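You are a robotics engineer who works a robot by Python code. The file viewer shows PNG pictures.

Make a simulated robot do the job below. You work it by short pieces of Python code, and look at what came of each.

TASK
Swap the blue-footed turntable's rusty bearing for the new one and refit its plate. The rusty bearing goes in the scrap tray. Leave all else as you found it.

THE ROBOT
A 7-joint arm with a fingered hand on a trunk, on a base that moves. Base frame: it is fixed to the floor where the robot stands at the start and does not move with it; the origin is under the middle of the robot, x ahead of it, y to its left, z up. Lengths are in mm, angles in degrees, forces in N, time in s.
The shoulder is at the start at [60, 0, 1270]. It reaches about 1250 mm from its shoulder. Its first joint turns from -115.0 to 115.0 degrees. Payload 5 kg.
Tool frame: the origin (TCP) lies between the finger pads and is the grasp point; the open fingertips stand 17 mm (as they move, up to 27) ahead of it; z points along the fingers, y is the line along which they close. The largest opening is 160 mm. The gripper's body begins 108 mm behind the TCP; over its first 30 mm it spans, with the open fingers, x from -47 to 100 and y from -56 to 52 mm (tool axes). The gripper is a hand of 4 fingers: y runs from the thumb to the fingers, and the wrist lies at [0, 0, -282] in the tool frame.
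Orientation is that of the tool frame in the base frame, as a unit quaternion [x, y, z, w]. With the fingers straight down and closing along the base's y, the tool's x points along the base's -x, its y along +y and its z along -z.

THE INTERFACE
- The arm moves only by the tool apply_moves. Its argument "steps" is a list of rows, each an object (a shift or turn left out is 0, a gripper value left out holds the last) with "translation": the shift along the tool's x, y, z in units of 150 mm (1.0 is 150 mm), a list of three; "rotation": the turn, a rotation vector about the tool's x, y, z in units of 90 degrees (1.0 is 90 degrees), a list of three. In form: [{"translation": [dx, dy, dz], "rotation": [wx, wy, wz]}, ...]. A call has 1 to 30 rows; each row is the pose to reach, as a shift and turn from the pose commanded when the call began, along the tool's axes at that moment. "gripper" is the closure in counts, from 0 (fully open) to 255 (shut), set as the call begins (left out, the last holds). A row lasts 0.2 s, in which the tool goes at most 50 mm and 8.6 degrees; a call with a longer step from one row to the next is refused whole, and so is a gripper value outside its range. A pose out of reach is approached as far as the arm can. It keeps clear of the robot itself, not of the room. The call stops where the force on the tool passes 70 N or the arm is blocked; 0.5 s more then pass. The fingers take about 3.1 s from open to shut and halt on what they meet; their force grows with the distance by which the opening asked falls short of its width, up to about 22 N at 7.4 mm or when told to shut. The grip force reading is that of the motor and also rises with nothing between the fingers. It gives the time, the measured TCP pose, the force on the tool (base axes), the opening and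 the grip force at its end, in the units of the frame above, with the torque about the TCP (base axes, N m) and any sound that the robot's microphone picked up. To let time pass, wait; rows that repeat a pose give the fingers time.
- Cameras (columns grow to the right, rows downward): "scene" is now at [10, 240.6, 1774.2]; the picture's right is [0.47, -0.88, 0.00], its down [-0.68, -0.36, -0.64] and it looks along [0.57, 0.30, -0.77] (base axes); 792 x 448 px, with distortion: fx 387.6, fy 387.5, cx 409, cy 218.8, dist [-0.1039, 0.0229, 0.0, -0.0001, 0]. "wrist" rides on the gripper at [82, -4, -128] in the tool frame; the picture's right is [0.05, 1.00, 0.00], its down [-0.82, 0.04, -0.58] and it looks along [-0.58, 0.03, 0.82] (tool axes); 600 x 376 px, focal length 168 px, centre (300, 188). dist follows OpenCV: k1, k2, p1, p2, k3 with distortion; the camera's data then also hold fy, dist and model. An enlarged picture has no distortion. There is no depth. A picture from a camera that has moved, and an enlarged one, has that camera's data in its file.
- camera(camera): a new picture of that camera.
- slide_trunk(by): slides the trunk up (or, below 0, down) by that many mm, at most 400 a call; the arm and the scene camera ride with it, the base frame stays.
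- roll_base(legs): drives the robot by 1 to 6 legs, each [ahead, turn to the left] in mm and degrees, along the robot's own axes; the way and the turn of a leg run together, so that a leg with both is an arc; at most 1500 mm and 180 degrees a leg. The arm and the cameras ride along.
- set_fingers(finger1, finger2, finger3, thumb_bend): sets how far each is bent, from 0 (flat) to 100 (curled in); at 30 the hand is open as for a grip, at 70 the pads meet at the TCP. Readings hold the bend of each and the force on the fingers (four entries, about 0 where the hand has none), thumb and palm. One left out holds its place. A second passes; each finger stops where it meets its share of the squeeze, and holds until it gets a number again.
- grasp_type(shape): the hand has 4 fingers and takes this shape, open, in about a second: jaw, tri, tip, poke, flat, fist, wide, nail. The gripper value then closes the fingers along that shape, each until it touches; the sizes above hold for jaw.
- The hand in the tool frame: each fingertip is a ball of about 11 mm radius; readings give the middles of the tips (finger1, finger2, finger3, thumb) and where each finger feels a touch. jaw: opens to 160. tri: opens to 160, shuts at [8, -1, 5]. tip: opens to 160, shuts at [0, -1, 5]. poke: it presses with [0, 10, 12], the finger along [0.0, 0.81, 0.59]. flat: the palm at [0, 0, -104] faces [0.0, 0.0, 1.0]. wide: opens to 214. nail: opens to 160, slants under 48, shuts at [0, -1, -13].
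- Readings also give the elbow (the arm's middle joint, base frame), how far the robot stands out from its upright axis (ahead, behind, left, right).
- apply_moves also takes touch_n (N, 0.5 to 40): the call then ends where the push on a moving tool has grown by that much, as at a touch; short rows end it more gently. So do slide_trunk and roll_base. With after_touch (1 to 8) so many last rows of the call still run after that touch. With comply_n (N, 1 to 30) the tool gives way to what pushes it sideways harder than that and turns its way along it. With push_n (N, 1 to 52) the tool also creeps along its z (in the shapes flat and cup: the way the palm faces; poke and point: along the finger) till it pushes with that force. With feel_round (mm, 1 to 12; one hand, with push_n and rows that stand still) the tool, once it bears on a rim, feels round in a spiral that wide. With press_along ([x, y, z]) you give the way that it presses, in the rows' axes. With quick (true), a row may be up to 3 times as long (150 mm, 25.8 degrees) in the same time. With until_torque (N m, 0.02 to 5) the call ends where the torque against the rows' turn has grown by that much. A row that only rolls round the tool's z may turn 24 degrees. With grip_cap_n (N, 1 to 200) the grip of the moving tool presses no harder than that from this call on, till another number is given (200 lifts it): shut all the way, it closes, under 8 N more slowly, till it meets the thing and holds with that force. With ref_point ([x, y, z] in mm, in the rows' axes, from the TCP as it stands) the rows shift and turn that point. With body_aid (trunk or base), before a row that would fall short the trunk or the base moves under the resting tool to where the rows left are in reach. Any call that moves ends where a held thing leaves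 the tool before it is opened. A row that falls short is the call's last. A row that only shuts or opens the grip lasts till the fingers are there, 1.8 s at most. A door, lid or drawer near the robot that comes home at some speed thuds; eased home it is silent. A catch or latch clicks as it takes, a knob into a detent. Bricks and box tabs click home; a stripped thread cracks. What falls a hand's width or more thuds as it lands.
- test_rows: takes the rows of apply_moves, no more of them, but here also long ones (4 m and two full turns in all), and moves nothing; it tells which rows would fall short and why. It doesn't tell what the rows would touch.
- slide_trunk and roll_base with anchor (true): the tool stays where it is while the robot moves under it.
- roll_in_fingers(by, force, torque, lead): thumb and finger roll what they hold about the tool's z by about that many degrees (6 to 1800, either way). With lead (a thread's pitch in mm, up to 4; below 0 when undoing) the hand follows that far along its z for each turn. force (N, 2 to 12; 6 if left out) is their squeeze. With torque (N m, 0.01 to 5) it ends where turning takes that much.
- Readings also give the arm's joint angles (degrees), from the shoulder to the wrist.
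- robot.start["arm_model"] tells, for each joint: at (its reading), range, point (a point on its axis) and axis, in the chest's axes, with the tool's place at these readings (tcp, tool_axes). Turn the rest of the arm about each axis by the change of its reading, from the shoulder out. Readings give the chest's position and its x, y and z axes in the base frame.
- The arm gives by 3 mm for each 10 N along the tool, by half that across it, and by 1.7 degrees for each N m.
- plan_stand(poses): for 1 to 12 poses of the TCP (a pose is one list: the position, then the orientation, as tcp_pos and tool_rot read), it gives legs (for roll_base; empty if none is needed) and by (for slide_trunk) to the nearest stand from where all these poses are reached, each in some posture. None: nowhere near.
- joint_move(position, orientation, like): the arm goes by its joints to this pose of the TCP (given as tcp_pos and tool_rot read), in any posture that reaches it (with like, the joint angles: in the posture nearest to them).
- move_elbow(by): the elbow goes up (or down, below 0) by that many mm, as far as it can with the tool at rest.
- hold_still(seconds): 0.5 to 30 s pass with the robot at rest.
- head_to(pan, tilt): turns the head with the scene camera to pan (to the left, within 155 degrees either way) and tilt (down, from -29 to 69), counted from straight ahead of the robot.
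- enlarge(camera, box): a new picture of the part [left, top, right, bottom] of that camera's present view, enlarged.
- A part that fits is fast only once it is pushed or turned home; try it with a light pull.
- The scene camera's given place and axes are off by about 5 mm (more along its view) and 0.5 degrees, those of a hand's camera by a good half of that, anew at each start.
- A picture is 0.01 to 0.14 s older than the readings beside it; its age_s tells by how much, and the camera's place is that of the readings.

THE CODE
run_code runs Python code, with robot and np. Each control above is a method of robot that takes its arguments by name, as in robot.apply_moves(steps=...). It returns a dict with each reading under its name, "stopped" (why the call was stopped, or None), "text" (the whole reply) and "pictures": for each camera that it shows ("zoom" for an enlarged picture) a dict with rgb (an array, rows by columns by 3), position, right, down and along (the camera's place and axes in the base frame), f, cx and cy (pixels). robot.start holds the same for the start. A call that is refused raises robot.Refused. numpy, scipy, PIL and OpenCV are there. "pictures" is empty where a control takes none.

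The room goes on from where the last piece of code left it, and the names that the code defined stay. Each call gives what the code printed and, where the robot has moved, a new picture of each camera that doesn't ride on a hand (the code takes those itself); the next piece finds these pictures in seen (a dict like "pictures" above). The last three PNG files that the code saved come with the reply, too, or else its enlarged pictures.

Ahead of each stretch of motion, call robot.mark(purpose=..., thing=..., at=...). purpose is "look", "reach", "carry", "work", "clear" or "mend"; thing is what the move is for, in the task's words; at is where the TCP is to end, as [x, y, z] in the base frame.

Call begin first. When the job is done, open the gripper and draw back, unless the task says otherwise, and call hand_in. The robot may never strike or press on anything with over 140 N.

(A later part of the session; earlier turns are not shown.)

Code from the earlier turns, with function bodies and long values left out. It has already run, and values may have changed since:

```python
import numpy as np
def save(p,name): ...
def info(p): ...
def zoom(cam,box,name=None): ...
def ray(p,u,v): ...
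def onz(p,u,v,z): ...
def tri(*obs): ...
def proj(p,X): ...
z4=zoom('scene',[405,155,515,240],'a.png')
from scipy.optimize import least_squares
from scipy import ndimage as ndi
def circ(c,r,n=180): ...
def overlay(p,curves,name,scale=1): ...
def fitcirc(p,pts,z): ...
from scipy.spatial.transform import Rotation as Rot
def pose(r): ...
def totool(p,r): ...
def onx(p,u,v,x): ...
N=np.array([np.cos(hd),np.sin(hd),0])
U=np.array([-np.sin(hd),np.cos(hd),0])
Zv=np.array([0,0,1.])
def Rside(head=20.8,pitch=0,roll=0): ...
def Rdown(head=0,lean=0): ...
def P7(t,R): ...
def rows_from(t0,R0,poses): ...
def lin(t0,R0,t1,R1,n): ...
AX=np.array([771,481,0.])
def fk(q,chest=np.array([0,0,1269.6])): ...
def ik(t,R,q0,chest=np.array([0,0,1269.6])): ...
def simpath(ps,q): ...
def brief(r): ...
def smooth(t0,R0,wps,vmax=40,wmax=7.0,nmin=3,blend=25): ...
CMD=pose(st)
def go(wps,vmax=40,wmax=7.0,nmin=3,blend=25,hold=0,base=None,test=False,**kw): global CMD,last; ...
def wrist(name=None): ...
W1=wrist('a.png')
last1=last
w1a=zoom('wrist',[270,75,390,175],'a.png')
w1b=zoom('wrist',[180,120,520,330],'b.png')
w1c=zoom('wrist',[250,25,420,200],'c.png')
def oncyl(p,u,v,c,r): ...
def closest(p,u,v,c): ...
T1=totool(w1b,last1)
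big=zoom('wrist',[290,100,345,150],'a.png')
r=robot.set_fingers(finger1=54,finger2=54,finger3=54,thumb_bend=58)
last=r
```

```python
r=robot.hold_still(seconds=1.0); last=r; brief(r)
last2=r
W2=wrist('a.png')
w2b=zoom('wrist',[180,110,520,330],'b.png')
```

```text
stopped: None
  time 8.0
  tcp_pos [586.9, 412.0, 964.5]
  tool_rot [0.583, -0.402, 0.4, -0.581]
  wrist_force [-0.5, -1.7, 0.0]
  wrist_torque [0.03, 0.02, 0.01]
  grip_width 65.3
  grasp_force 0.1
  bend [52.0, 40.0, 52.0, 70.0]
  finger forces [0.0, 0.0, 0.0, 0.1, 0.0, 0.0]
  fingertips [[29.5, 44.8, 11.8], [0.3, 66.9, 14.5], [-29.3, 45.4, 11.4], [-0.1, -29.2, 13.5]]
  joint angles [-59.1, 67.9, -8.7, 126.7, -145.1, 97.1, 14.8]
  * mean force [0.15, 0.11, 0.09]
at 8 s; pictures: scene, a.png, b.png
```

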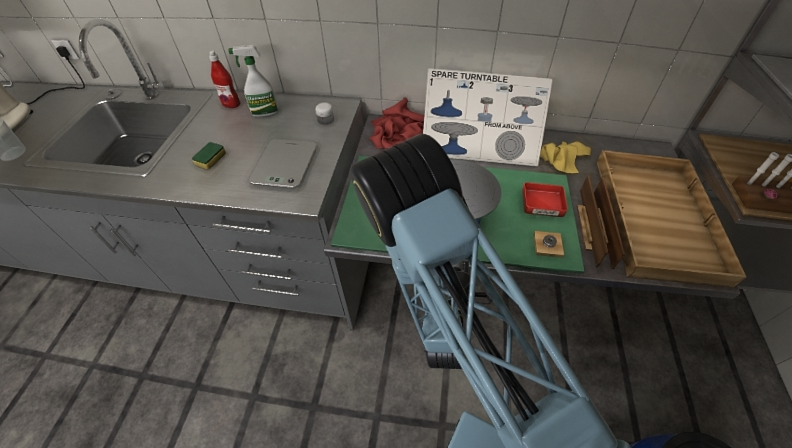

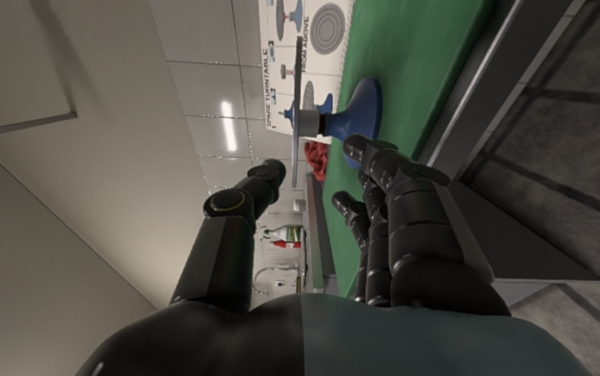

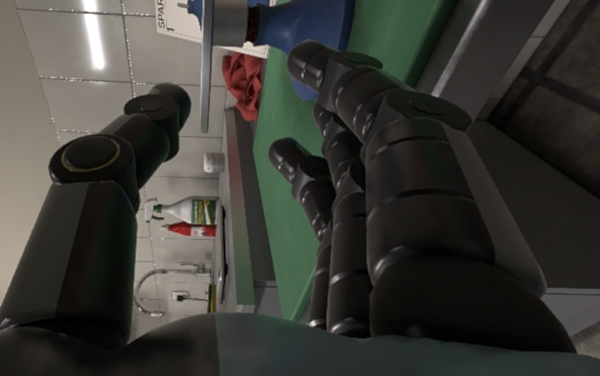

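```python
for i in range(4):
    prev=np.array(last['fingertips'])
    r=robot.hold_still(seconds=0.5); last=r
    print(r['time'],r['bend'],r['fingertips'])
    if np.abs(np.array(r['fingertips'])-prev).max()<1.2: break
print(r['text'])
last2=r
W2=wrist('a.png')
w2b=zoom('wrist',[180,110,520,330],'b.png')
```

```text
8.6 [51.0, 38.0, 51.0, 64.0] [[29.9, 48.5, 8.9], [0.0, 72.4, 11.7], [-30.2, 47.9, 9.0], [-0.4, -38.8, 11.0]]
9.1 [54.0, 41.0, 54.0, 58.0] [[30.0, 42.2, 6.3], [-0.2, 66.9, 11.4], [-29.8, 42.5, 6.0], [-0.7, -42.0, 5.5]]
9.6 [54.0, 44.0, 54.0, 57.0] [[29.7, 42.9, 7.4], [-0.1, 61.7, 11.8], [-30.0, 42.7, 6.9], [0.1, -37.9, 3.8]]
10.1 [54.0, 48.0, 54.0, 57.0] [[30.7, 41.9, 7.1], [-0.3, 54.3, 10.3], [-30.0, 42.7, 6.9], [0.1, -37.9, 3.8]]
time: 10.1
tcp_pos: [586.9, 412.0, 964.5]
tool_rot: [0.583, -0.402, 0.4, -0.581]
wrist_force: [0.0, 1.4, -1.3]
mean force: [-0.12, -0.44, -0.06]
wrist_torque: [-0.04, 0.0, -0.01]
grip_width: 71.4
grasp_force: 0.1
shape: fingers
bend: [54.0, 48.0, 54.0, 57.0]
finger forces: [0.0, 0.0, 0.1, 0.0, 0.0, 0.0]
fingertips: [[30.7, 41.9, 7.1], [-0.3, 54.3, 10.3], [-30.0, 42.7, 6.9], [0.1, -37.9, 3.8]]
joint angles: [-59.1, 67.9, -8.7, 126.7, -145.1, 97.1, 14.8]
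elbow: [309.2, 408.8, 1416.2]
trunk travel left (down, up): [-625.0, 365.0]
robot x, y, heading: [4.5, 1.6, 0.1]
stands out: [621.0, 310.0, 499.0, 350.0]
chest position: [-0.2, -0.6, 1269.8]
chest axes: [[1.0, 0.0, -0.0001], [0.0, 1.0, -0.0003], [0.0001, 0.0003, 1.0]]
head pan, tilt: [28.1, 50.1]
at 10 s; pictures: scene, a.png, b.png
```

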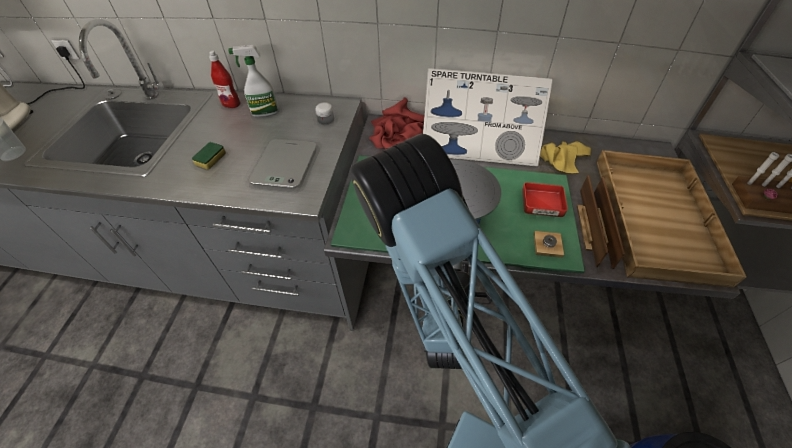

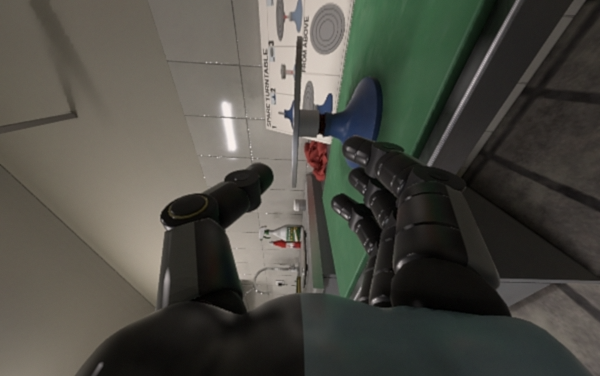

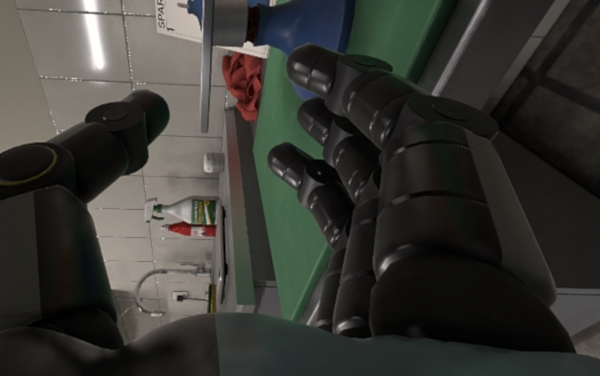

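```python
w2c=zoom('wrist',[330,125,510,305],'a.png')
w2d=zoom('wrist',[400,0,600,200],'b.png')
s2=zoom('scene',[315,215,395,270],'c.png')
print(info(w2c));print(info(w2d));print(info(s2))
```

```text
{'position': array([497.4, 290.6, 969. ]), 'right': array([ 0.0164, -0.0508, -0.9985]), 'down': array([-0.8288,  0.5579, -0.042 ]), 'along': array([ 0.5592,  0.8283, -0.0329]), 'f': 350.7, 'cx': 49.3, 'cy': 131.6, 'age_s': 0.084}
{'position': array([497.4, 290.6, 969. ]), 'right': array([ 0.0164, -0.0508, -0.9985]), 'down': array([-0.8288,  0.5579, -0.042 ]), 'along': array([ 0.5592,  0.8283, -0.0329]), 'f': 315.7, 'cx': 36.0, 'cy': 353.4, 'age_s': 0.084}
{'position': array([  10. ,  241.1, 1774.3]), 'right': array([ 4.710e-01, -8.822e-01,  3.000e-04]), 'down': array([-0.6767, -0.3615, -0.6414]), 'along': array([ 0.5659,  0.3019, -0.7672]), 'f': 3121.9, 'cx': 833.6, 'cy': 30.9, 'age_s': 0.087}
at 10 s; pictures: a.png, b.png, c.png
```

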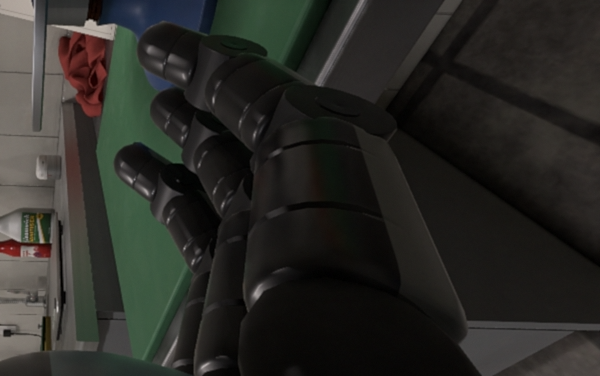

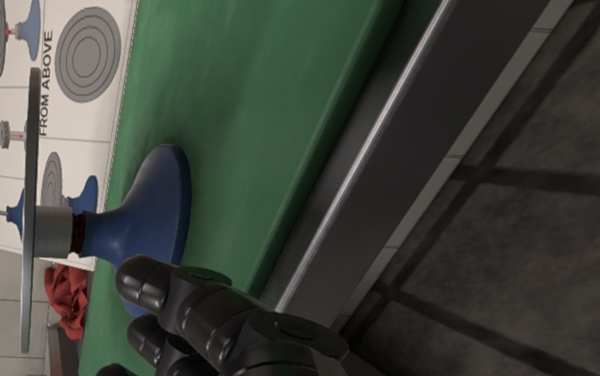

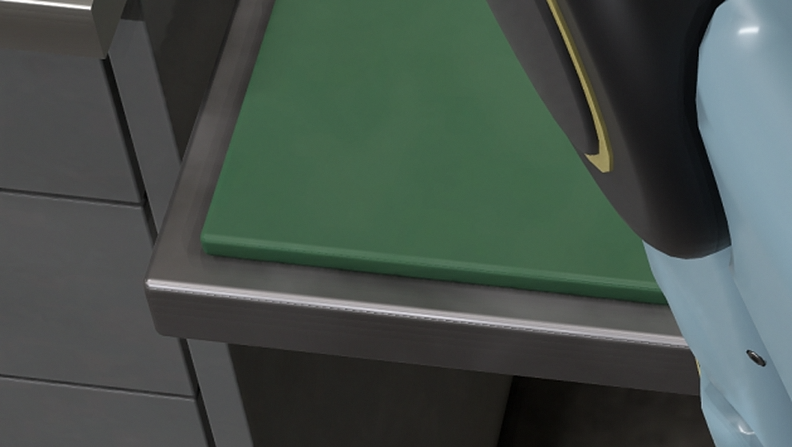

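```python
def nu(X): d=np.array(X)-AX; return round(float(d@N),1),round(float(d@U),1),round(float(X[2]),1)
T2=totool(w2c,last2)
print('f1 PIP',onx(T2,338,105,42.5),'DIP',onx(T2,233,44,40.5))
for nm,uv in dict(a=(243,290),b=(245,220),c=(252,170),d=(213,110),e=(165,85)).items(): print(nm,onx(T2,*uv,36))
for z in (849,851):
    print(z,'mat top edge scene',nu(onz(s2,203,238,z)),nu(onz(s2,655,287,z)),'wrist',nu(onz(w2d,378,0,z)),nu(onz(w2d,247,280,z)))
for z in (838,840,842):
    print(z,'mat bottom scene',nu(onz(s2,205,253,z)),nu(onz(s2,660,303,z)),'wrist',nu(onz(w2d,405,0,z)),nu(onz(w2d,262,290,z)))
    print(z,'table edge scene',nu(onz(s2,148,285,z)),nu(onz(s2,680,340,z)),'wrist',nu(onz(w2d,447,0,z)),nu(onz(w2d,280,310,z)))
for z in (890,900,910): print('counter corner',nu(onz(s2,93,8,z)))
```

```text
f1 PIP [ 42.5  66.7 -55. ] DIP [ 40.5  60.9 -11.6]
a [ 36.   25.9 -99. ]
b [ 36.   32.3 -86. ]
c [ 36.   40.  -72.5]
d [ 36.  41. -49.]
e [ 36.   31.9 -36. ]
849 mat top edge scene (-156.6, 360.4, 849.0) (-157.2, 192.7, 849.0) wrist (-159.3, -125.3, 849.0) (-158.4, -19.9, 849.0)
851 mat top edge scene (-158.0, 359.7, 851.0) (-158.6, 192.4, 851.0) wrist (-162.1, -124.5, 851.0) (-161.2, -20.9, 851.0)
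838 mat bottom scene (-155.6, 361.6, 838.0) (-156.4, 191.5, 838.0) wrist (-157.6, -126.3, 838.0) (-158.4, -14.6, 838.0)
838 table edge scene (-172.3, 378.6, 838.0) (-171.5, 181.7, 838.0) wrist (-174.7, -122.3, 838.0) (-176.8, -11.6, 838.0)
840 mat bottom scene (-157.0, 361.0, 840.0) (-157.7, 191.2, 840.0) wrist (-160.1, -125.6, 840.0) (-161.0, -15.6, 840.0)
840 table edge scene (-173.6, 377.9, 840.0) (-172.8, 181.4, 840.0) wrist (-177.0, -121.7, 840.0) (-179.0, -12.6, 840.0)
842 mat bottom scene (-158.3, 360.3, 842.0) (-159.1, 190.9, 842.0) wrist (-162.6, -124.9, 842.0) (-163.5, -16.6, 842.0)
842 table edge scene (-175.0, 377.2, 842.0) (-174.1, 181.1, 842.0) wrist (-179.3, -121.0, 842.0) (-181.2, -13.7, 842.0)
counter corner (-87.3, 413.9, 890.0)
counter corner (-95.3, 409.8, 900.0)
counter corner (-103.3, 405.6, 910.0)
at 10 s; pictures: none, as the robot has not moved
```

```python
def settle(maxn=8,tol=1.3):
    global last
    for i in range(maxn):
        prev=np.array(last['fingertips'])
        r=robot.hold_still(seconds=0.5); last=r
        print(r['time'],r['bend'],r['fingertips'],r['finger forces'],r['mean force'])
        if np.abs(np.array(r['fingertips'])-prev).max()<tol: break
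    return r
r=robot.set_fingers(thumb_bend=80); last=r; print(r['time'],r['bend'],r['fingertips'])
r=settle()
last3=r
W3=wrist('a.png')
w3b=zoom('wrist',[180,110,520,330],'b.png')
```

```text
11.3 [54.0, 54.0, 54.0, 78.0] [[30.7, 41.9, 7.1], [-0.2, 43.0, 5.5], [-30.0, 42.7, 6.9], [-0.2, 5.5, -7.4]]
11.8 [54.0, 54.0, 54.0, 80.0] [[30.7, 41.9, 7.1], [-0.2, 43.0, 5.5], [-30.0, 42.7, 6.9], [0.0, 5.3, -7.4]] [0.0, 0.0, 0.0, 0.0, 0.1, 0.0] [-0.13, 0.04, 0.04]
at 12 s; pictures: scene, a.png, b.png
```

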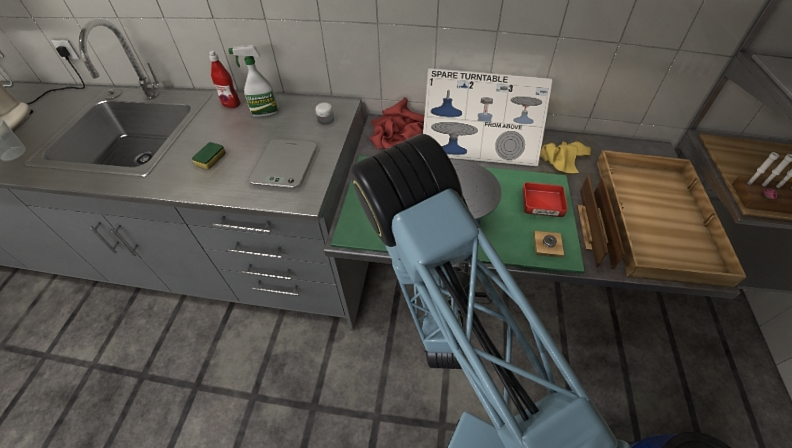

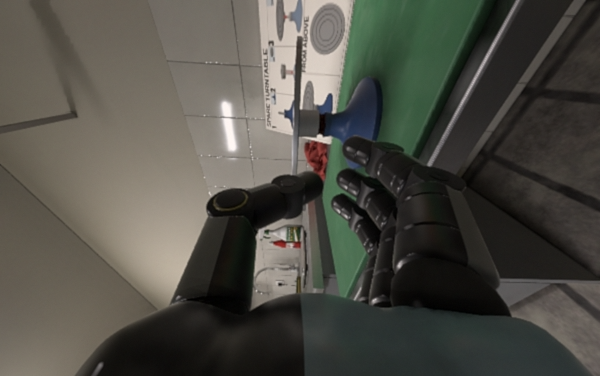

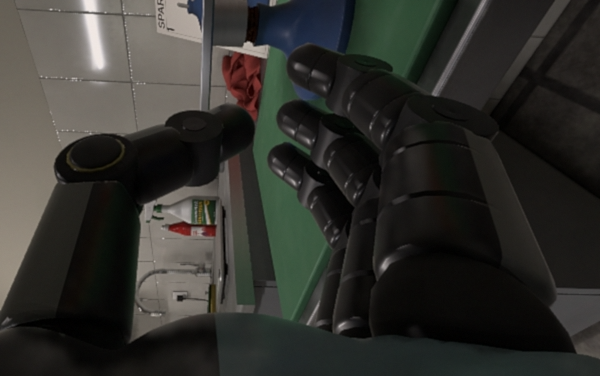

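```python
T3=totool(w3b,last3);T2b=totool(w2b,last2)
J={}
J[80]=[onx(T3,97,153,17)[1:],onx(T3,196,123,14.5)[1:],np.array([5.3,-7.4])]
J[57]=[onx(T2b,22,166,17)[1:],onx(T2b,118,117,14.5)[1:],np.array([-37.9,3.8])]
J[30]=[np.array([-66.4,-57.6]),np.array([-84,-22.7]),np.array([-91.5,3.4])]
J['flat']=[np.array([-6,-55.7]),np.array([10.9,-16.3]),np.array([23.2,3.2])]
for k,(a,b,c) in J.items():
    print(k,a,b,c,'mid',np.linalg.norm(b-a).round(1),np.degrees(np.arctan2(*(b-a))).round(1),'dist',np.linalg.norm(c-b).round(1),np.degrees(np.arctan2(*(c-b))).round(1))
P=np.array([v[0] for v in J.values()]);A=np.c_[2*P,np.ones(4)];s=np.linalg.lstsq(A,(P**2).sum(1),rcond=None)[0];print(s[:2],np.sqrt(s[2]+s[0]**2+s[1]**2))
```

```text
80 [-41.2 -50. ] [ -8.4 -24.5] [ 5.3 -7.4] mid 41.5 52.1 dist 21.9 38.7
57 [-62.2 -58. ] [-41.9 -22.6] [-37.9   3.8] mid 40.8 29.8 dist 26.7 8.6
30 [-66.4 -57.6] [-84.  -22.7] [-91.5   3.4] mid 39.1 -26.8 dist 27.2 -16.0
flat [ -6.  -55.7] [ 10.9 -16.3] [23.2  3.2] mid 42.9 23.2 dist 23.1 32.2
[ -33.38812682 -110.87757798] 61.47403077653727
at 12 s; pictures: none, as the robot has not moved
```

```python
PITCH=-6.3
RG=Rside(pitch=PITCH)
r=go([(AX-N*152+Zv*994.2,RG)],vmax=20); brief(r)
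def balls(r,rad=11):
    t,R=pose(r); return [t+R@np.array(f) for f in r['fingertips']]
def sph(p,c,rad=11,n=60):
    d=c-np.array(p['position']);d/=np.linalg.norm(d);a=np.cross(d,[0.3,0.2,1]);a/=np.linalg.norm(a);b=np.cross(d,a)
    t=np.linspace(0,2*np.pi,n,endpoint=False);return c+rad*(np.outer(np.cos(t),a)+np.outer(np.sin(t),b))
def model(ax=AX): return [circ(ax+Zv*974.3,119.6,360),circ(ax+Zv*966.7,119.6,360),circ(ax+Zv*932,24),circ(ax+Zv*920,21.5),circ(ax+Zv*849.5,78,360)]
w4=zoom('wrist',[230,40,450,260]); last4=r
overlay(w4,model()+[np.vstack([sph(w4,c) for c in balls(r)])],'a.png',2)
print([nu(c) for c in balls(r)])
```

```text
stopped: None
  time 13.0
  tcp_pos [629.2, 426.7, 995.6]
  tool_rot [0.612, -0.424, 0.378, -0.55]
  wrist_force [0.1, 0.1, 0.1]
  wrist_torque [-0.02, 0.01, -0.01]
  grip_width 34.1
  grasp_force 0.0
  bend [54.0, 54.0, 54.0, 80.0]
  finger forces [0.0, 0.0, 0.0, 0.0, 0.1, 0.0]
  fingertips [[30.7, 41.9, 7.1], [-0.2, 43.0, 5.5], [-29.6, 42.0, 6.5], [0.0, 5.3, -7.4]]
  joint angles [-57.3, 60.1, -10.7, 126.4, -150.5, 84.4, 11.3]
  * joints allow a turn about the tool's z of [190.0, -170.0]
[(-149.4, -31.0, 953.1), (-151.1, -0.0, 952.3), (-149.9, 29.4, 953.3), (-159.8, -0.4, 991.1)]
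at 13 s; pictures: scene, a.png
```

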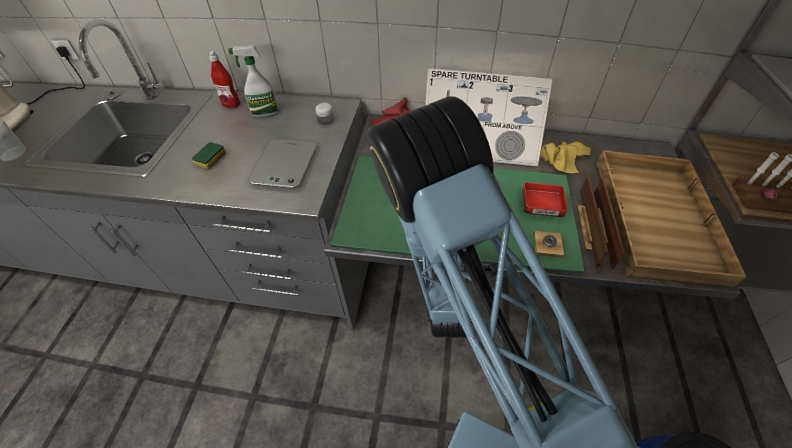

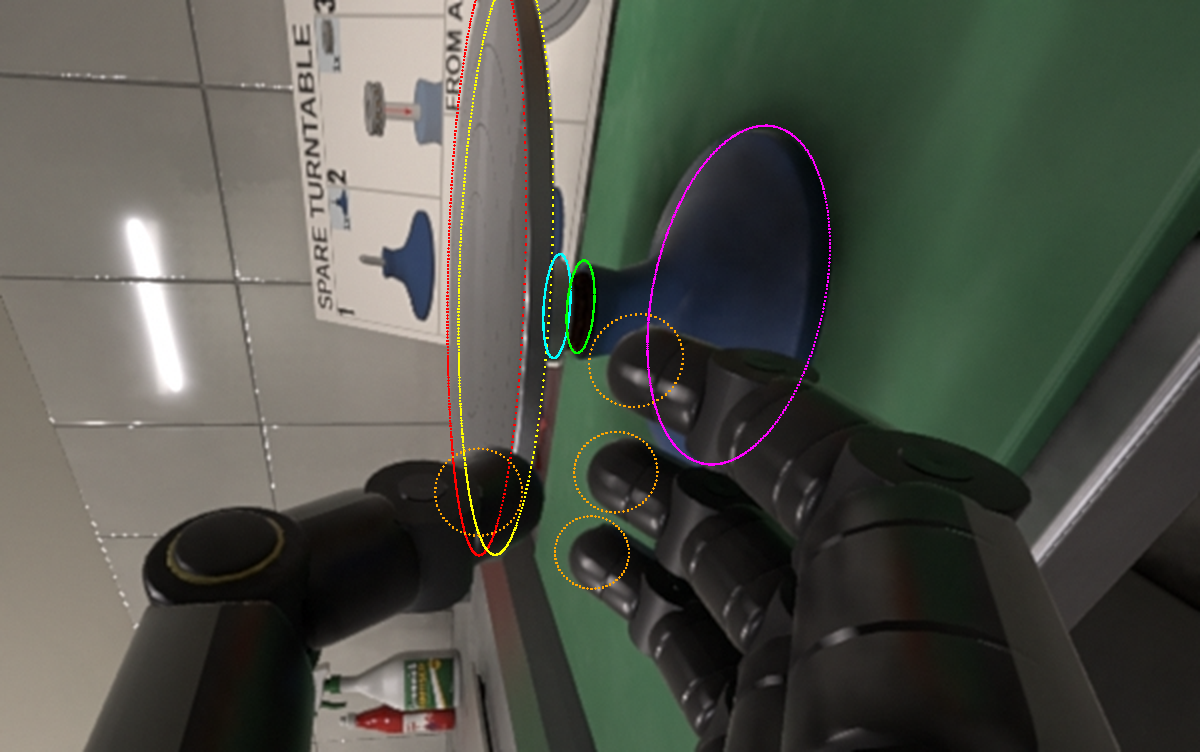

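```python
w4b=zoom('wrist',[290,115,400,215])
overlay(w4b,[np.vstack([sph(w4b,c) for c in balls(last4)])],'a.png',2)
im=np.asarray(w4b['rgb']).astype(float); im=255*(im/255)**0.55
q=dict(w4b);q['rgb']=im; overlay(q,[],'b.png',2)
print(info(w4b)); print([proj(w4b,c).round(1)*2 for c in balls(last4)])
```

```text
{'position': array([ 539.4,  306. , 1011.8]), 'right': array([-0.084 , -0.0824, -0.993 ]), 'down': array([-0.831 ,  0.5557,  0.0242]), 'along': array([ 0.5499,  0.8273, -0.1152]), 'f': 631.3, 'cx': 130.8, 'cy': 274.5, 'age_s': 0.071}
[array([[639.6, 231.6]]), array([[595.8, 475.4]]), array([[543.8, 651.4]]), array([[295.4, 519.2]])]
at 13 s; pictures: a.png, b.png
```

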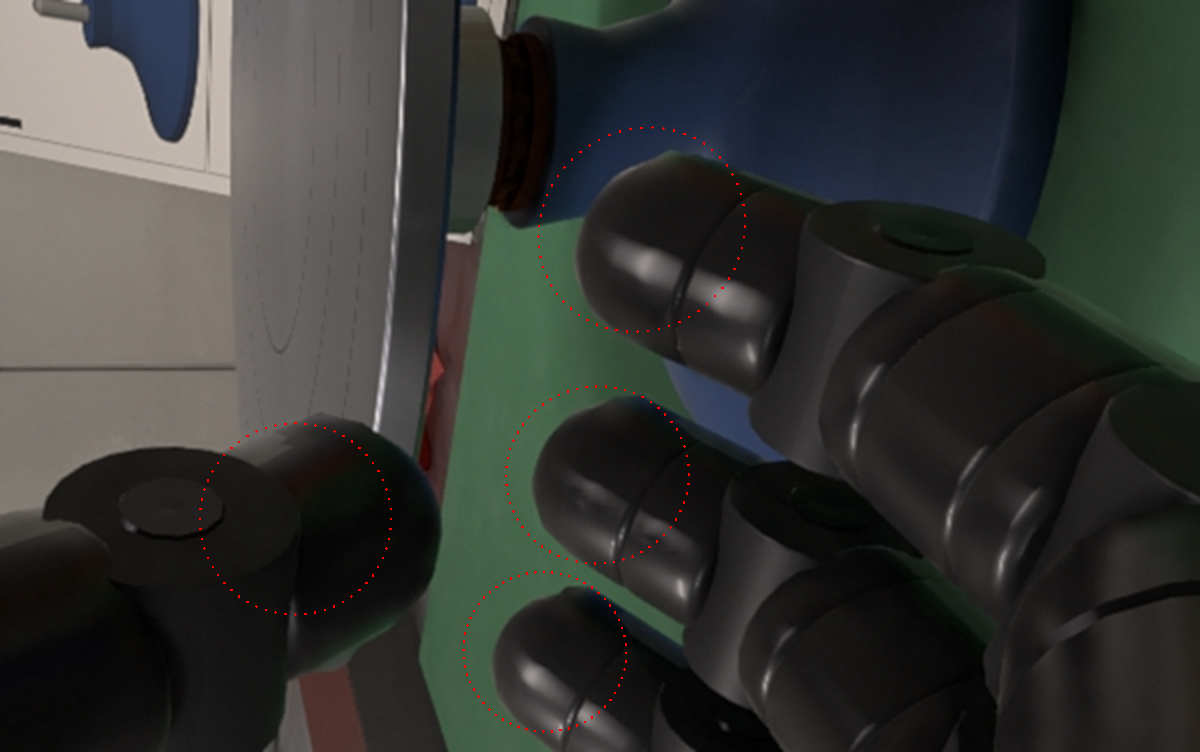

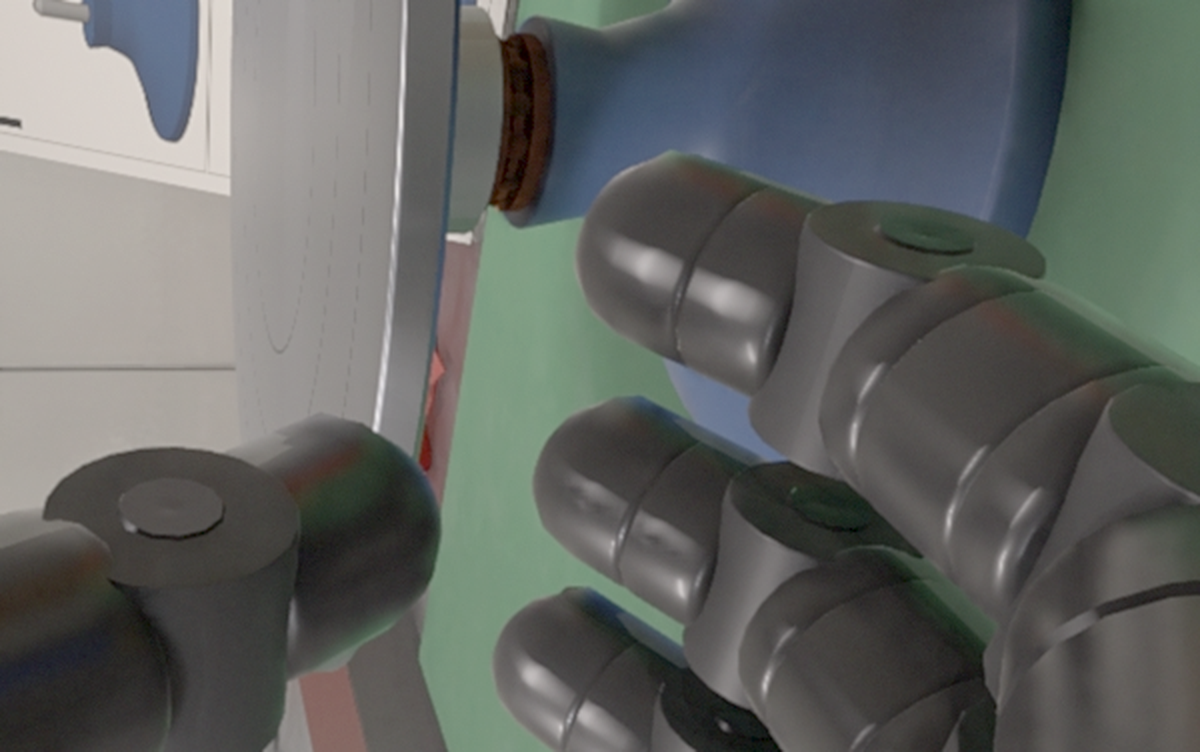

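```python
CAL=np.array([-3.7,-1.6,0.])  # true camera place, along its right, down, along
def cal(p):
    q=dict(p); q['position']=np.array(p['position'])+CAL[0]*np.array(p['right'])+CAL[1]*np.array(p['down'])+CAL[2]*np.array(p['along']); return q
AX=np.array([772,480,0.])
def model(ax=AX): return [circ(ax+Zv*978,119.6,360),circ(ax+Zv*970.4,119.6,360),circ(ax+Zv*935.7,24),circ(ax+Zv*923.7,21.5),circ(ax+Zv*853.2,78,360)]
r=go([(AX-N*142+Zv*997.7,RG),(AX-N*40+Zv*998.2,RG)],vmax=12,blend=4,touch_n=4,hold=2); print(r['text'])
last5=r
w5=cal(zoom('wrist',[230,0,480,260]))
overlay(w5,model()+[np.vstack([sph(w5,c) for c in balls(r)])],'a.png',2)
print([nu(c) for c in balls(r)])
W5=cal(wrist('b.png'))
```

```text
time: 18.2
tcp_pos: [733.7, 467.1, 998.6]
tool_rot: [0.612, -0.424, 0.378, -0.55]
wrist_force: [1.1, 0.0, -0.3]
mean force: [0.29, -0.01, -0.43]
wrist_torque: [0.0, -0.01, 0.0]
grip_width: 34.1
grasp_force: 0.3
shape: fingers
bend: [54.0, 54.0, 54.0, 80.0]
finger forces: [0.0, 0.2, 0.0, 0.0, 0.0, 0.1]
fingertips: [[30.7, 41.9, 7.1], [-0.2, 43.0, 5.5], [-29.6, 42.0, 6.5], [0.0, 5.3, -7.4]]
joint angles: [-53.4, 61.3, -13.4, 113.0, -155.0, 73.1, 8.2]
elbow: [340.3, 363.2, 1474.6]
joints allow a turn about the tool's z of: [180.0, -190.0]
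trunk travel left (down, up): [-625.0, 365.0]
robot x, y, heading: [4.5, 1.6, 0.1]
stands out: [764.0, 310.0, 511.0, 350.0]
chest position: [-0.2, -0.6, 1269.8]
chest axes: [[1.0, 0.0, -0.0001], [0.0, 1.0, -0.0003], [0.0001, 0.0003, 1.0]]
head pan, tilt: [28.1, 50.1]
[(-37.9, -29.0, 956.1), (-39.6, 1.9, 955.3), (-38.5, 31.3, 956.3), (-48.3, 1.6, 994.1)]
at 18 s; pictures: scene, a.png, b.png
```

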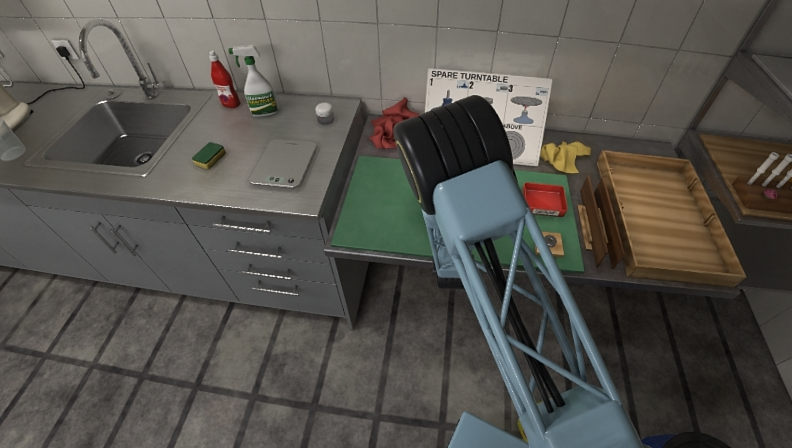

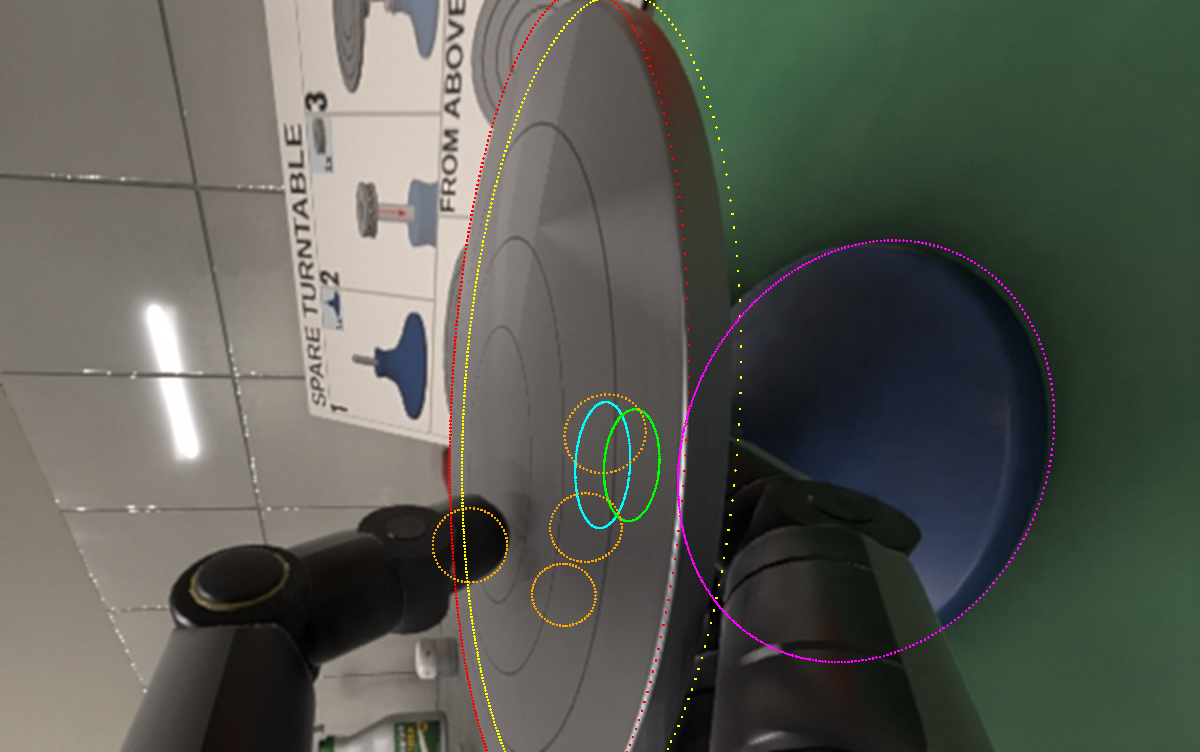

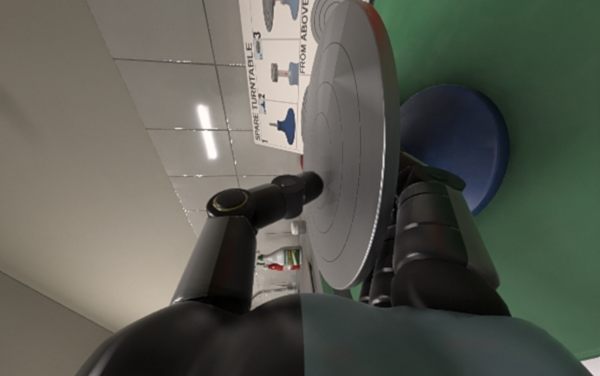

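```python
c0=CMD
r=go([(c0[0]+Zv*4.5,RG)],vmax=1.2,touch_n=2.5,hold=3); brief(r); print(r.get('mean force'))
print([nu(c) for c in balls(r)])
```

```text
stopped: None
  time 20.5
  tcp_pos [734.9, 466.4, 1003.7]
  tool_rot [0.612, -0.423, 0.378, -0.551]
  wrist_force [0.0, -1.4, 1.1]
  wrist_torque [0.03, -0.05, 0.0]
  grip_width 34.6
  grasp_force 1.4
  bend [54.0, 54.0, 54.0, 80.0]
  finger forces [0.3, 1.5, 0.4, 0.0, 0.1, 0.1]
  fingertips [[29.6, 42.5, 6.3], [-0.2, 43.0, 5.5], [-28.8, 42.5, 5.6], [0.0, 5.3, -7.4]]
  joint angles [-53.4, 60.8, -13.5, 113.3, -155.1, 72.9, 8.2]
  * mean force [-0.44, -0.26, -0.69]
  * touch [[29.8, 33.5, 4.7], [-0.1, 40.7, -79.7], [-29.2, 32.9, 4.8], None]
  * joints allow a turn about the tool's z of [190.0, -190.0]
[-0.44, -0.26, -0.69]
[(-37.8, -29.0, 960.7), (-38.6, 0.8, 960.4), (-38.5, 29.4, 960.9), (-47.4, 0.5, 999.2)]
at 21 s; pictures: scene
```

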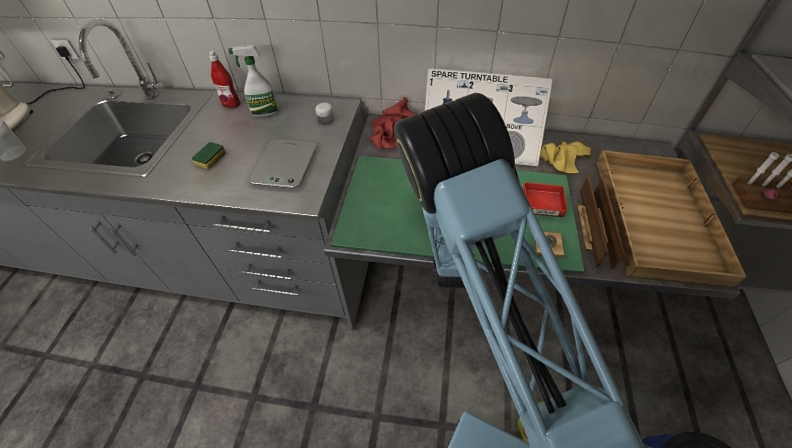

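```python
W6pre=cal(wrist())
r=robot.set_fingers(thumb_bend=100); last=r; brief(r)
r=settle(3); brief(r)
last6=r
w6=cal(zoom('wrist',[230,0,520,300]))
overlay(w6,model(),'a.png',2)
```

```text
stopped: None
  time 21.6
  tcp_pos [734.5, 466.6, 1005.1]
  tool_rot [0.608, -0.421, 0.382, -0.555]
  wrist_force [-2.2, -1.6, 6.5]
  wrist_torque [0.12, -0.37, -0.03]
  grip_width 32.6
  grasp_force 26.2
  bend [53.0, 53.0, 53.0, 92.0]
  finger forces [6.1, 11.9, 5.9, 0.1, 28.0, 0.0]
  fingertips [[30.7, 44.8, 7.0], [0.4, 45.7, 4.7], [-29.8, 45.1, 6.7], [-0.3, 17.6, -19.7]]
  joint angles [-53.5, 61.0, -13.6, 113.3, -154.9, 73.6, 8.2]
  * mean force [-1.39, -0.58, 2.23]
  * touch [[30.3, 35.6, 6.0], [0.1, 43.4, -78.7], [-30.3, 36.0, 5.3], [0.8, 29.9, -9.9]]
22.1 [53.0, 53.0, 53.0, 91.0] [[30.2, 44.4, 5.1], [0.4, 45.7, 4.7], [-29.8, 45.1, 6.7], [-0.3, 17.6, -19.7]] [5.7, 12.2, 5.5, 0.1, 24.8, 0.0] [-1.65, -0.94, 5.41]
22.6 [53.0, 53.0, 53.0, 92.0] [[30.2, 44.4, 5.1], [0.4, 45.7, 4.7], [-29.7, 43.8, 5.7], [-0.3, 17.6, -19.7]] [6.3, 12.9, 6.2, 0.0, 28.4, 0.0] [-1.52, -0.37, 4.41]
23.1 [53.0, 52.0, 53.0, 91.0] [[30.2, 45.5, 7.2], [-0.7, 46.3, 7.0], [-29.9, 45.0, 6.9], [-0.3, 17.6, -19.7]] [2.9, 13.6, 3.4, 0.1, 21.4, 0.1] [-2.01, -0.29, 5.44]
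stopped: None
  time 23.1
  tcp_pos [734.3, 466.6, 1005.3]
  tool_rot [0.608, -0.42, 0.382, -0.555]
  wrist_force [-2.8, -1.0, 5.6]
  wrist_torque [0.09, -0.32, 0.03]
  grip_width 33.6
  grasp_force 20.7
  bend [53.0, 52.0, 53.0, 91.0]
  finger forces [2.9, 13.6, 3.4, 0.1, 21.4, 0.1]
  fingertips [[30.2, 45.5, 7.2], [-0.7, 46.3, 7.0], [-29.9, 45.0, 6.9], [-0.3, 17.6, -19.7]]
  joint angles [-53.5, 61.0, -13.6, 113.3, -154.9, 73.7, 8.2]
  * mean force [-2.01, -0.29, 5.44]
  * touch [[28.8, 36.0, 5.6], [-1.3, 41.8, -77.3], [-29.9, 36.3, 6.6], [1.1, 28.5, -10.1]]
at 23 s; pictures: scene, a.png
```

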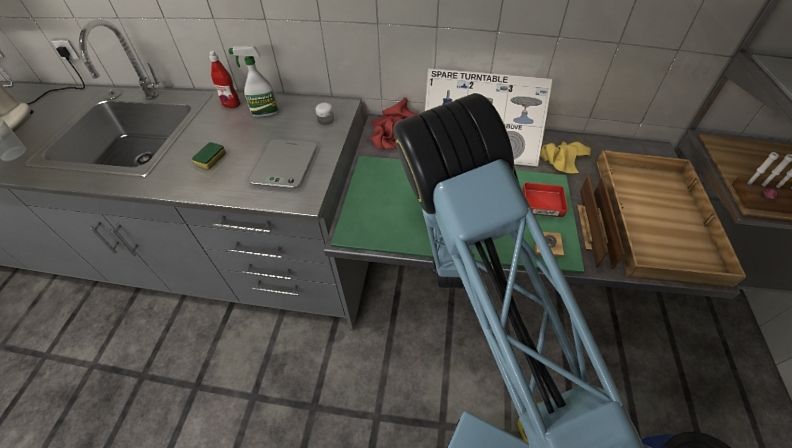

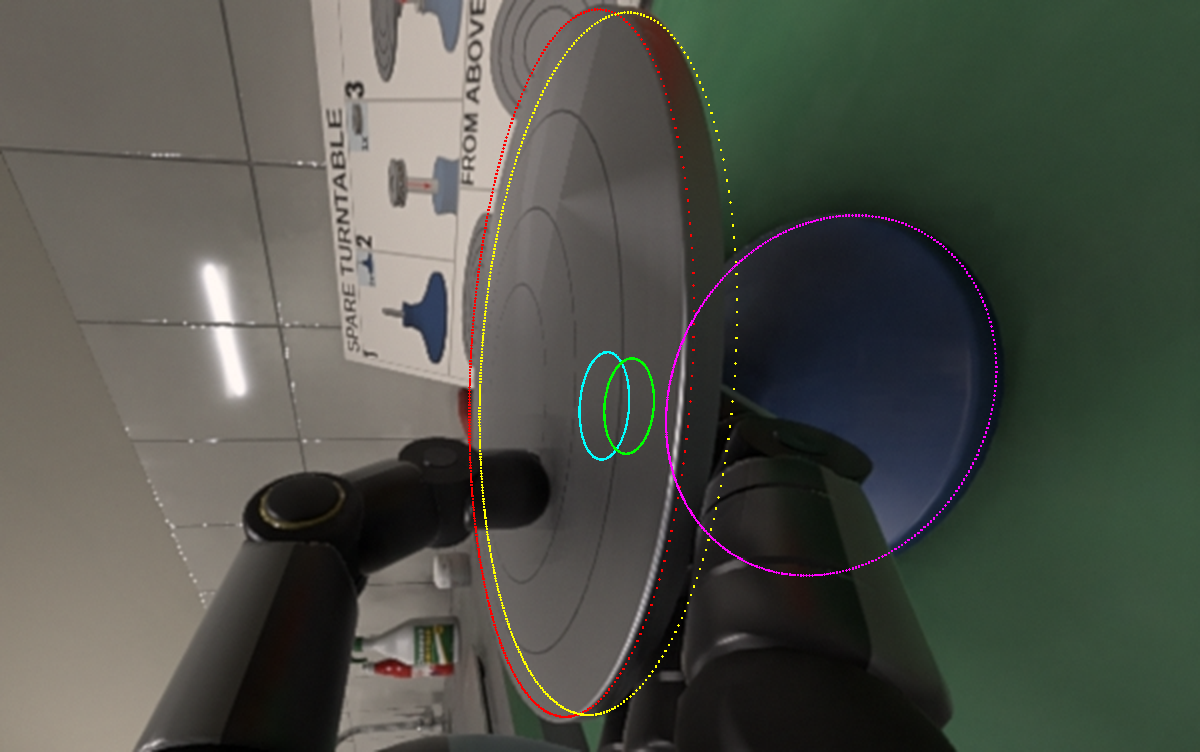

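```python
robot.mark(purpose='carry',thing='plate',at=[float(a) for a in AX-N*160+U*215+Zv*925])
c0=CMD; print(c0[0])
r=go([(c0[0]+Zv*10,RG)],vmax=2.5,hold=4); brief(r)
def ft(r): 
    F=np.array(r.get('mean force',r['wrist_force']));M=np.array(r['wrist_torque']); return 'F n,u,z',np.round([F@N,F@U,F[2]],2),'M n,-u,z',np.round([M@N,-M@U,M[2]],2)
print(ft(r))
last7=r
w7=cal(zoom('wrist',[230,0,520,300]))
overlay(w7,[circ(AX+Zv*983,119.6,360)]+model()[2:],'a.png',2)
```

```text
[ 734.60697294  465.7957215  1002.7       ]
stopped: None
  time 25.5
  tcp_pos [734.6, 465.8, 1011.2]
  tool_rot [0.611, -0.422, 0.379, -0.552]
  wrist_force [1.0, 1.1, -6.3]
  wrist_torque [0.07, -0.18, 0.05]
  grip_width 34.6
  grasp_force 24.3
  bend [52.0, 52.0, 52.0, 94.0]
  finger forces [7.4, 12.9, 7.6, 0.0, 20.4, 0.1]
  fingertips [[30.8, 47.6, 5.8], [-0.4, 46.3, 6.1], [-29.8, 47.3, 5.5], [-0.3, 20.4, -22.1]]
  joint angles [-53.4, 60.0, -13.7, 113.8, -155.3, 72.8, 8.2]
  * mean force [1.32, 2.01, -5.56]
  * touch [[30.2, 38.2, 6.4], [0.4, 43.2, -77.7], [-29.8, 38.8, 5.9], [-0.5, 32.2, -12.0]]
  * joints allow a turn about the tool's z of [190.0, -190.0]
('F n,u,z', array([ 1.95,  1.41, -5.56]), 'M n,-u,z', array([0.  , 0.19, 0.05]))
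at 26 s; pictures: scene, a.png
```

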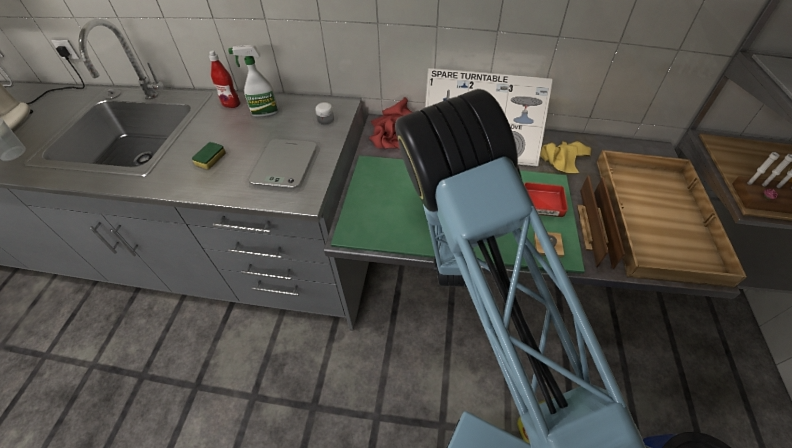

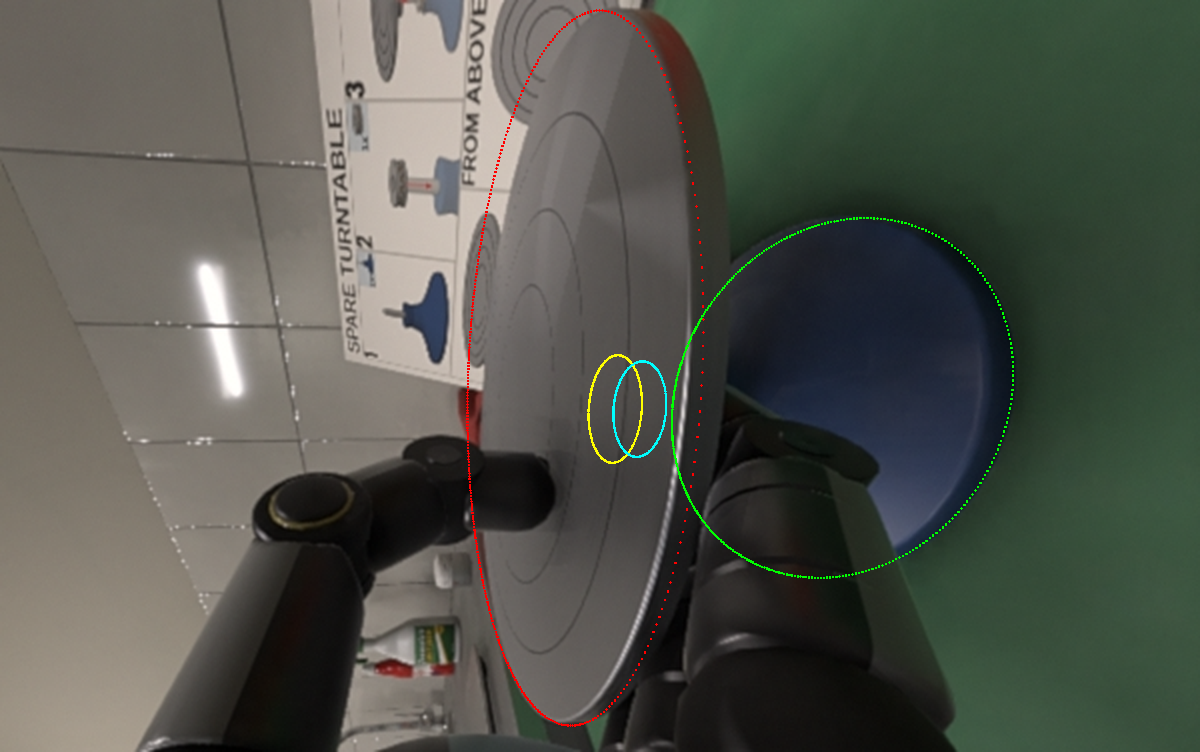

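```python
def plate_curve(x,r,dz=0,n=180,t=None):
    # x: centre of top (3), tilt about -U (nose up, deg), tilt about N (deg)
    R=Rot.from_rotvec(np.radians(x[3])*(-U)+np.radians(x[4])*N).as_matrix()
    if t is None: t=np.linspace(0,2*np.pi,n,endpoint=False)
    return np.array(x[:3])+(np.stack([r*np.cos(t),r*np.sin(t),np.full(len(t),dz)],1))@R.T
RINGS=[49.9,74.8,99.7]
def ridge(p,s=1.0):
    g=np.asarray(p['rgb']).astype(float).mean(2)
    return np.log(ndi.gaussian_filter(g,s*2.5)+5)-np.log(ndi.gaussian_filter(g,s*0.6)+5)
def fit_plate(p,x0,iters=(8,5,3,2,2),thr=0.012,verbose=True,fix=None):
    D=ridge(p);H,Wd=D.shape;x=np.array(x0,float);t=np.linspace(0,2*np.pi,360,endpoint=False)
    for w in iters:
        obs=[]
        for r in RINGS:
            uv=proj(p,plate_curve(x,r,t=t));tg=proj(p,plate_curve(x,r,t=t+1e-3))-uv;tg/=np.linalg.norm(tg,axis=1)[:,None];nn=np.c_[-tg[:,1],tg[:,0]]
            ks=np.arange(-w,w+.01,.25)
            for i in range(len(t)):
                if not(w+3<uv[i,0]<Wd-w-3 and w+3<uv[i,1]<H-w-3): continue
                v=0
                for dt in(-1.5,0,1.5):
                    q=uv[i]+np.outer(ks,nn[i])+dt*tg[i]-0.5
                    v=v+ndi.map_coordinates(D,[q[:,1],q[:,0]],order=1)/3
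                j=v.argmax()
                if v[j]>thr and 0<j<len(ks)-1 and v[j]<0.5: obs.append((r,t[i],uv[i]+ks[j]*nn[i],nn[i]))
        rr=np.array([o[0] for o in obs]);tt=np.array([o[1] for o in obs]);Q=np.array([o[2] for o in obs]);NN=np.array([o[3] for o in obs])
        def res(y): return ((proj(p,plate_curve(y,rr,t=tt))-Q)*NN).sum(1)
        s=least_squares(res,x,loss='cauchy',f_scale=0.4);x=s.x
    if verbose: print('n',len(obs),'med',np.median(np.abs(s.fun)).round(2),'centre',nu(x[:3]),'tilt up,roll',x[3:].round(2))
    return x
def fit_pts(p,x0,sets):
    tt=np.linspace(0,2*np.pi,2000,endpoint=False)
    def res(y):
        out=[]
        for r,pts in sets:
            uv=proj(p,plate_curve(y,r,t=tt))
            out+= [np.linalg.norm(uv-np.array(q),axis=1).min() for q in pts]
        return out
    s=least_squares(res,x0,diff_step=None,x_scale=1,method='trf'); return s.x
def show_plate(p,x,name): overlay(p,[plate_curve(x,r,n=120) for r in RINGS]+[plate_curve(x,119.6,n=200),plate_curve(x,119.6,-7.8,n=200)],name,2)
x5=fit_plate(w5,[*(AX+Zv*978),0,0])
x6=fit_plate(w6,[*(AX+Zv*978),-1,0])
x7=fit_plate(w7,[*(AX+Zv*981),-3,0])
show_plate(w7,x7,'a.png'); show_plate(w5,x5,'b.png')
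xs=fit_plate(z4,[*(AX+Zv*978),0,0])
```

```text
n 731 med 0.01 centre (-0.3, 1.3, 978.2) tilt up,roll [ 0.02 -0.01]
n 642 med 0.0 centre (-1.6, -0.4, 978.6) tilt up,roll [-1.33  0.21]
n 616 med 0.01 centre (0.7, -0.8, 979.4) tilt up,roll [-3.57  0.29]
n 1080 med 0.0 centre (-2.4, 1.6, 978.2) tilt up,roll [0.09 0.29]
at 26 s; pictures: a.png, b.png
```

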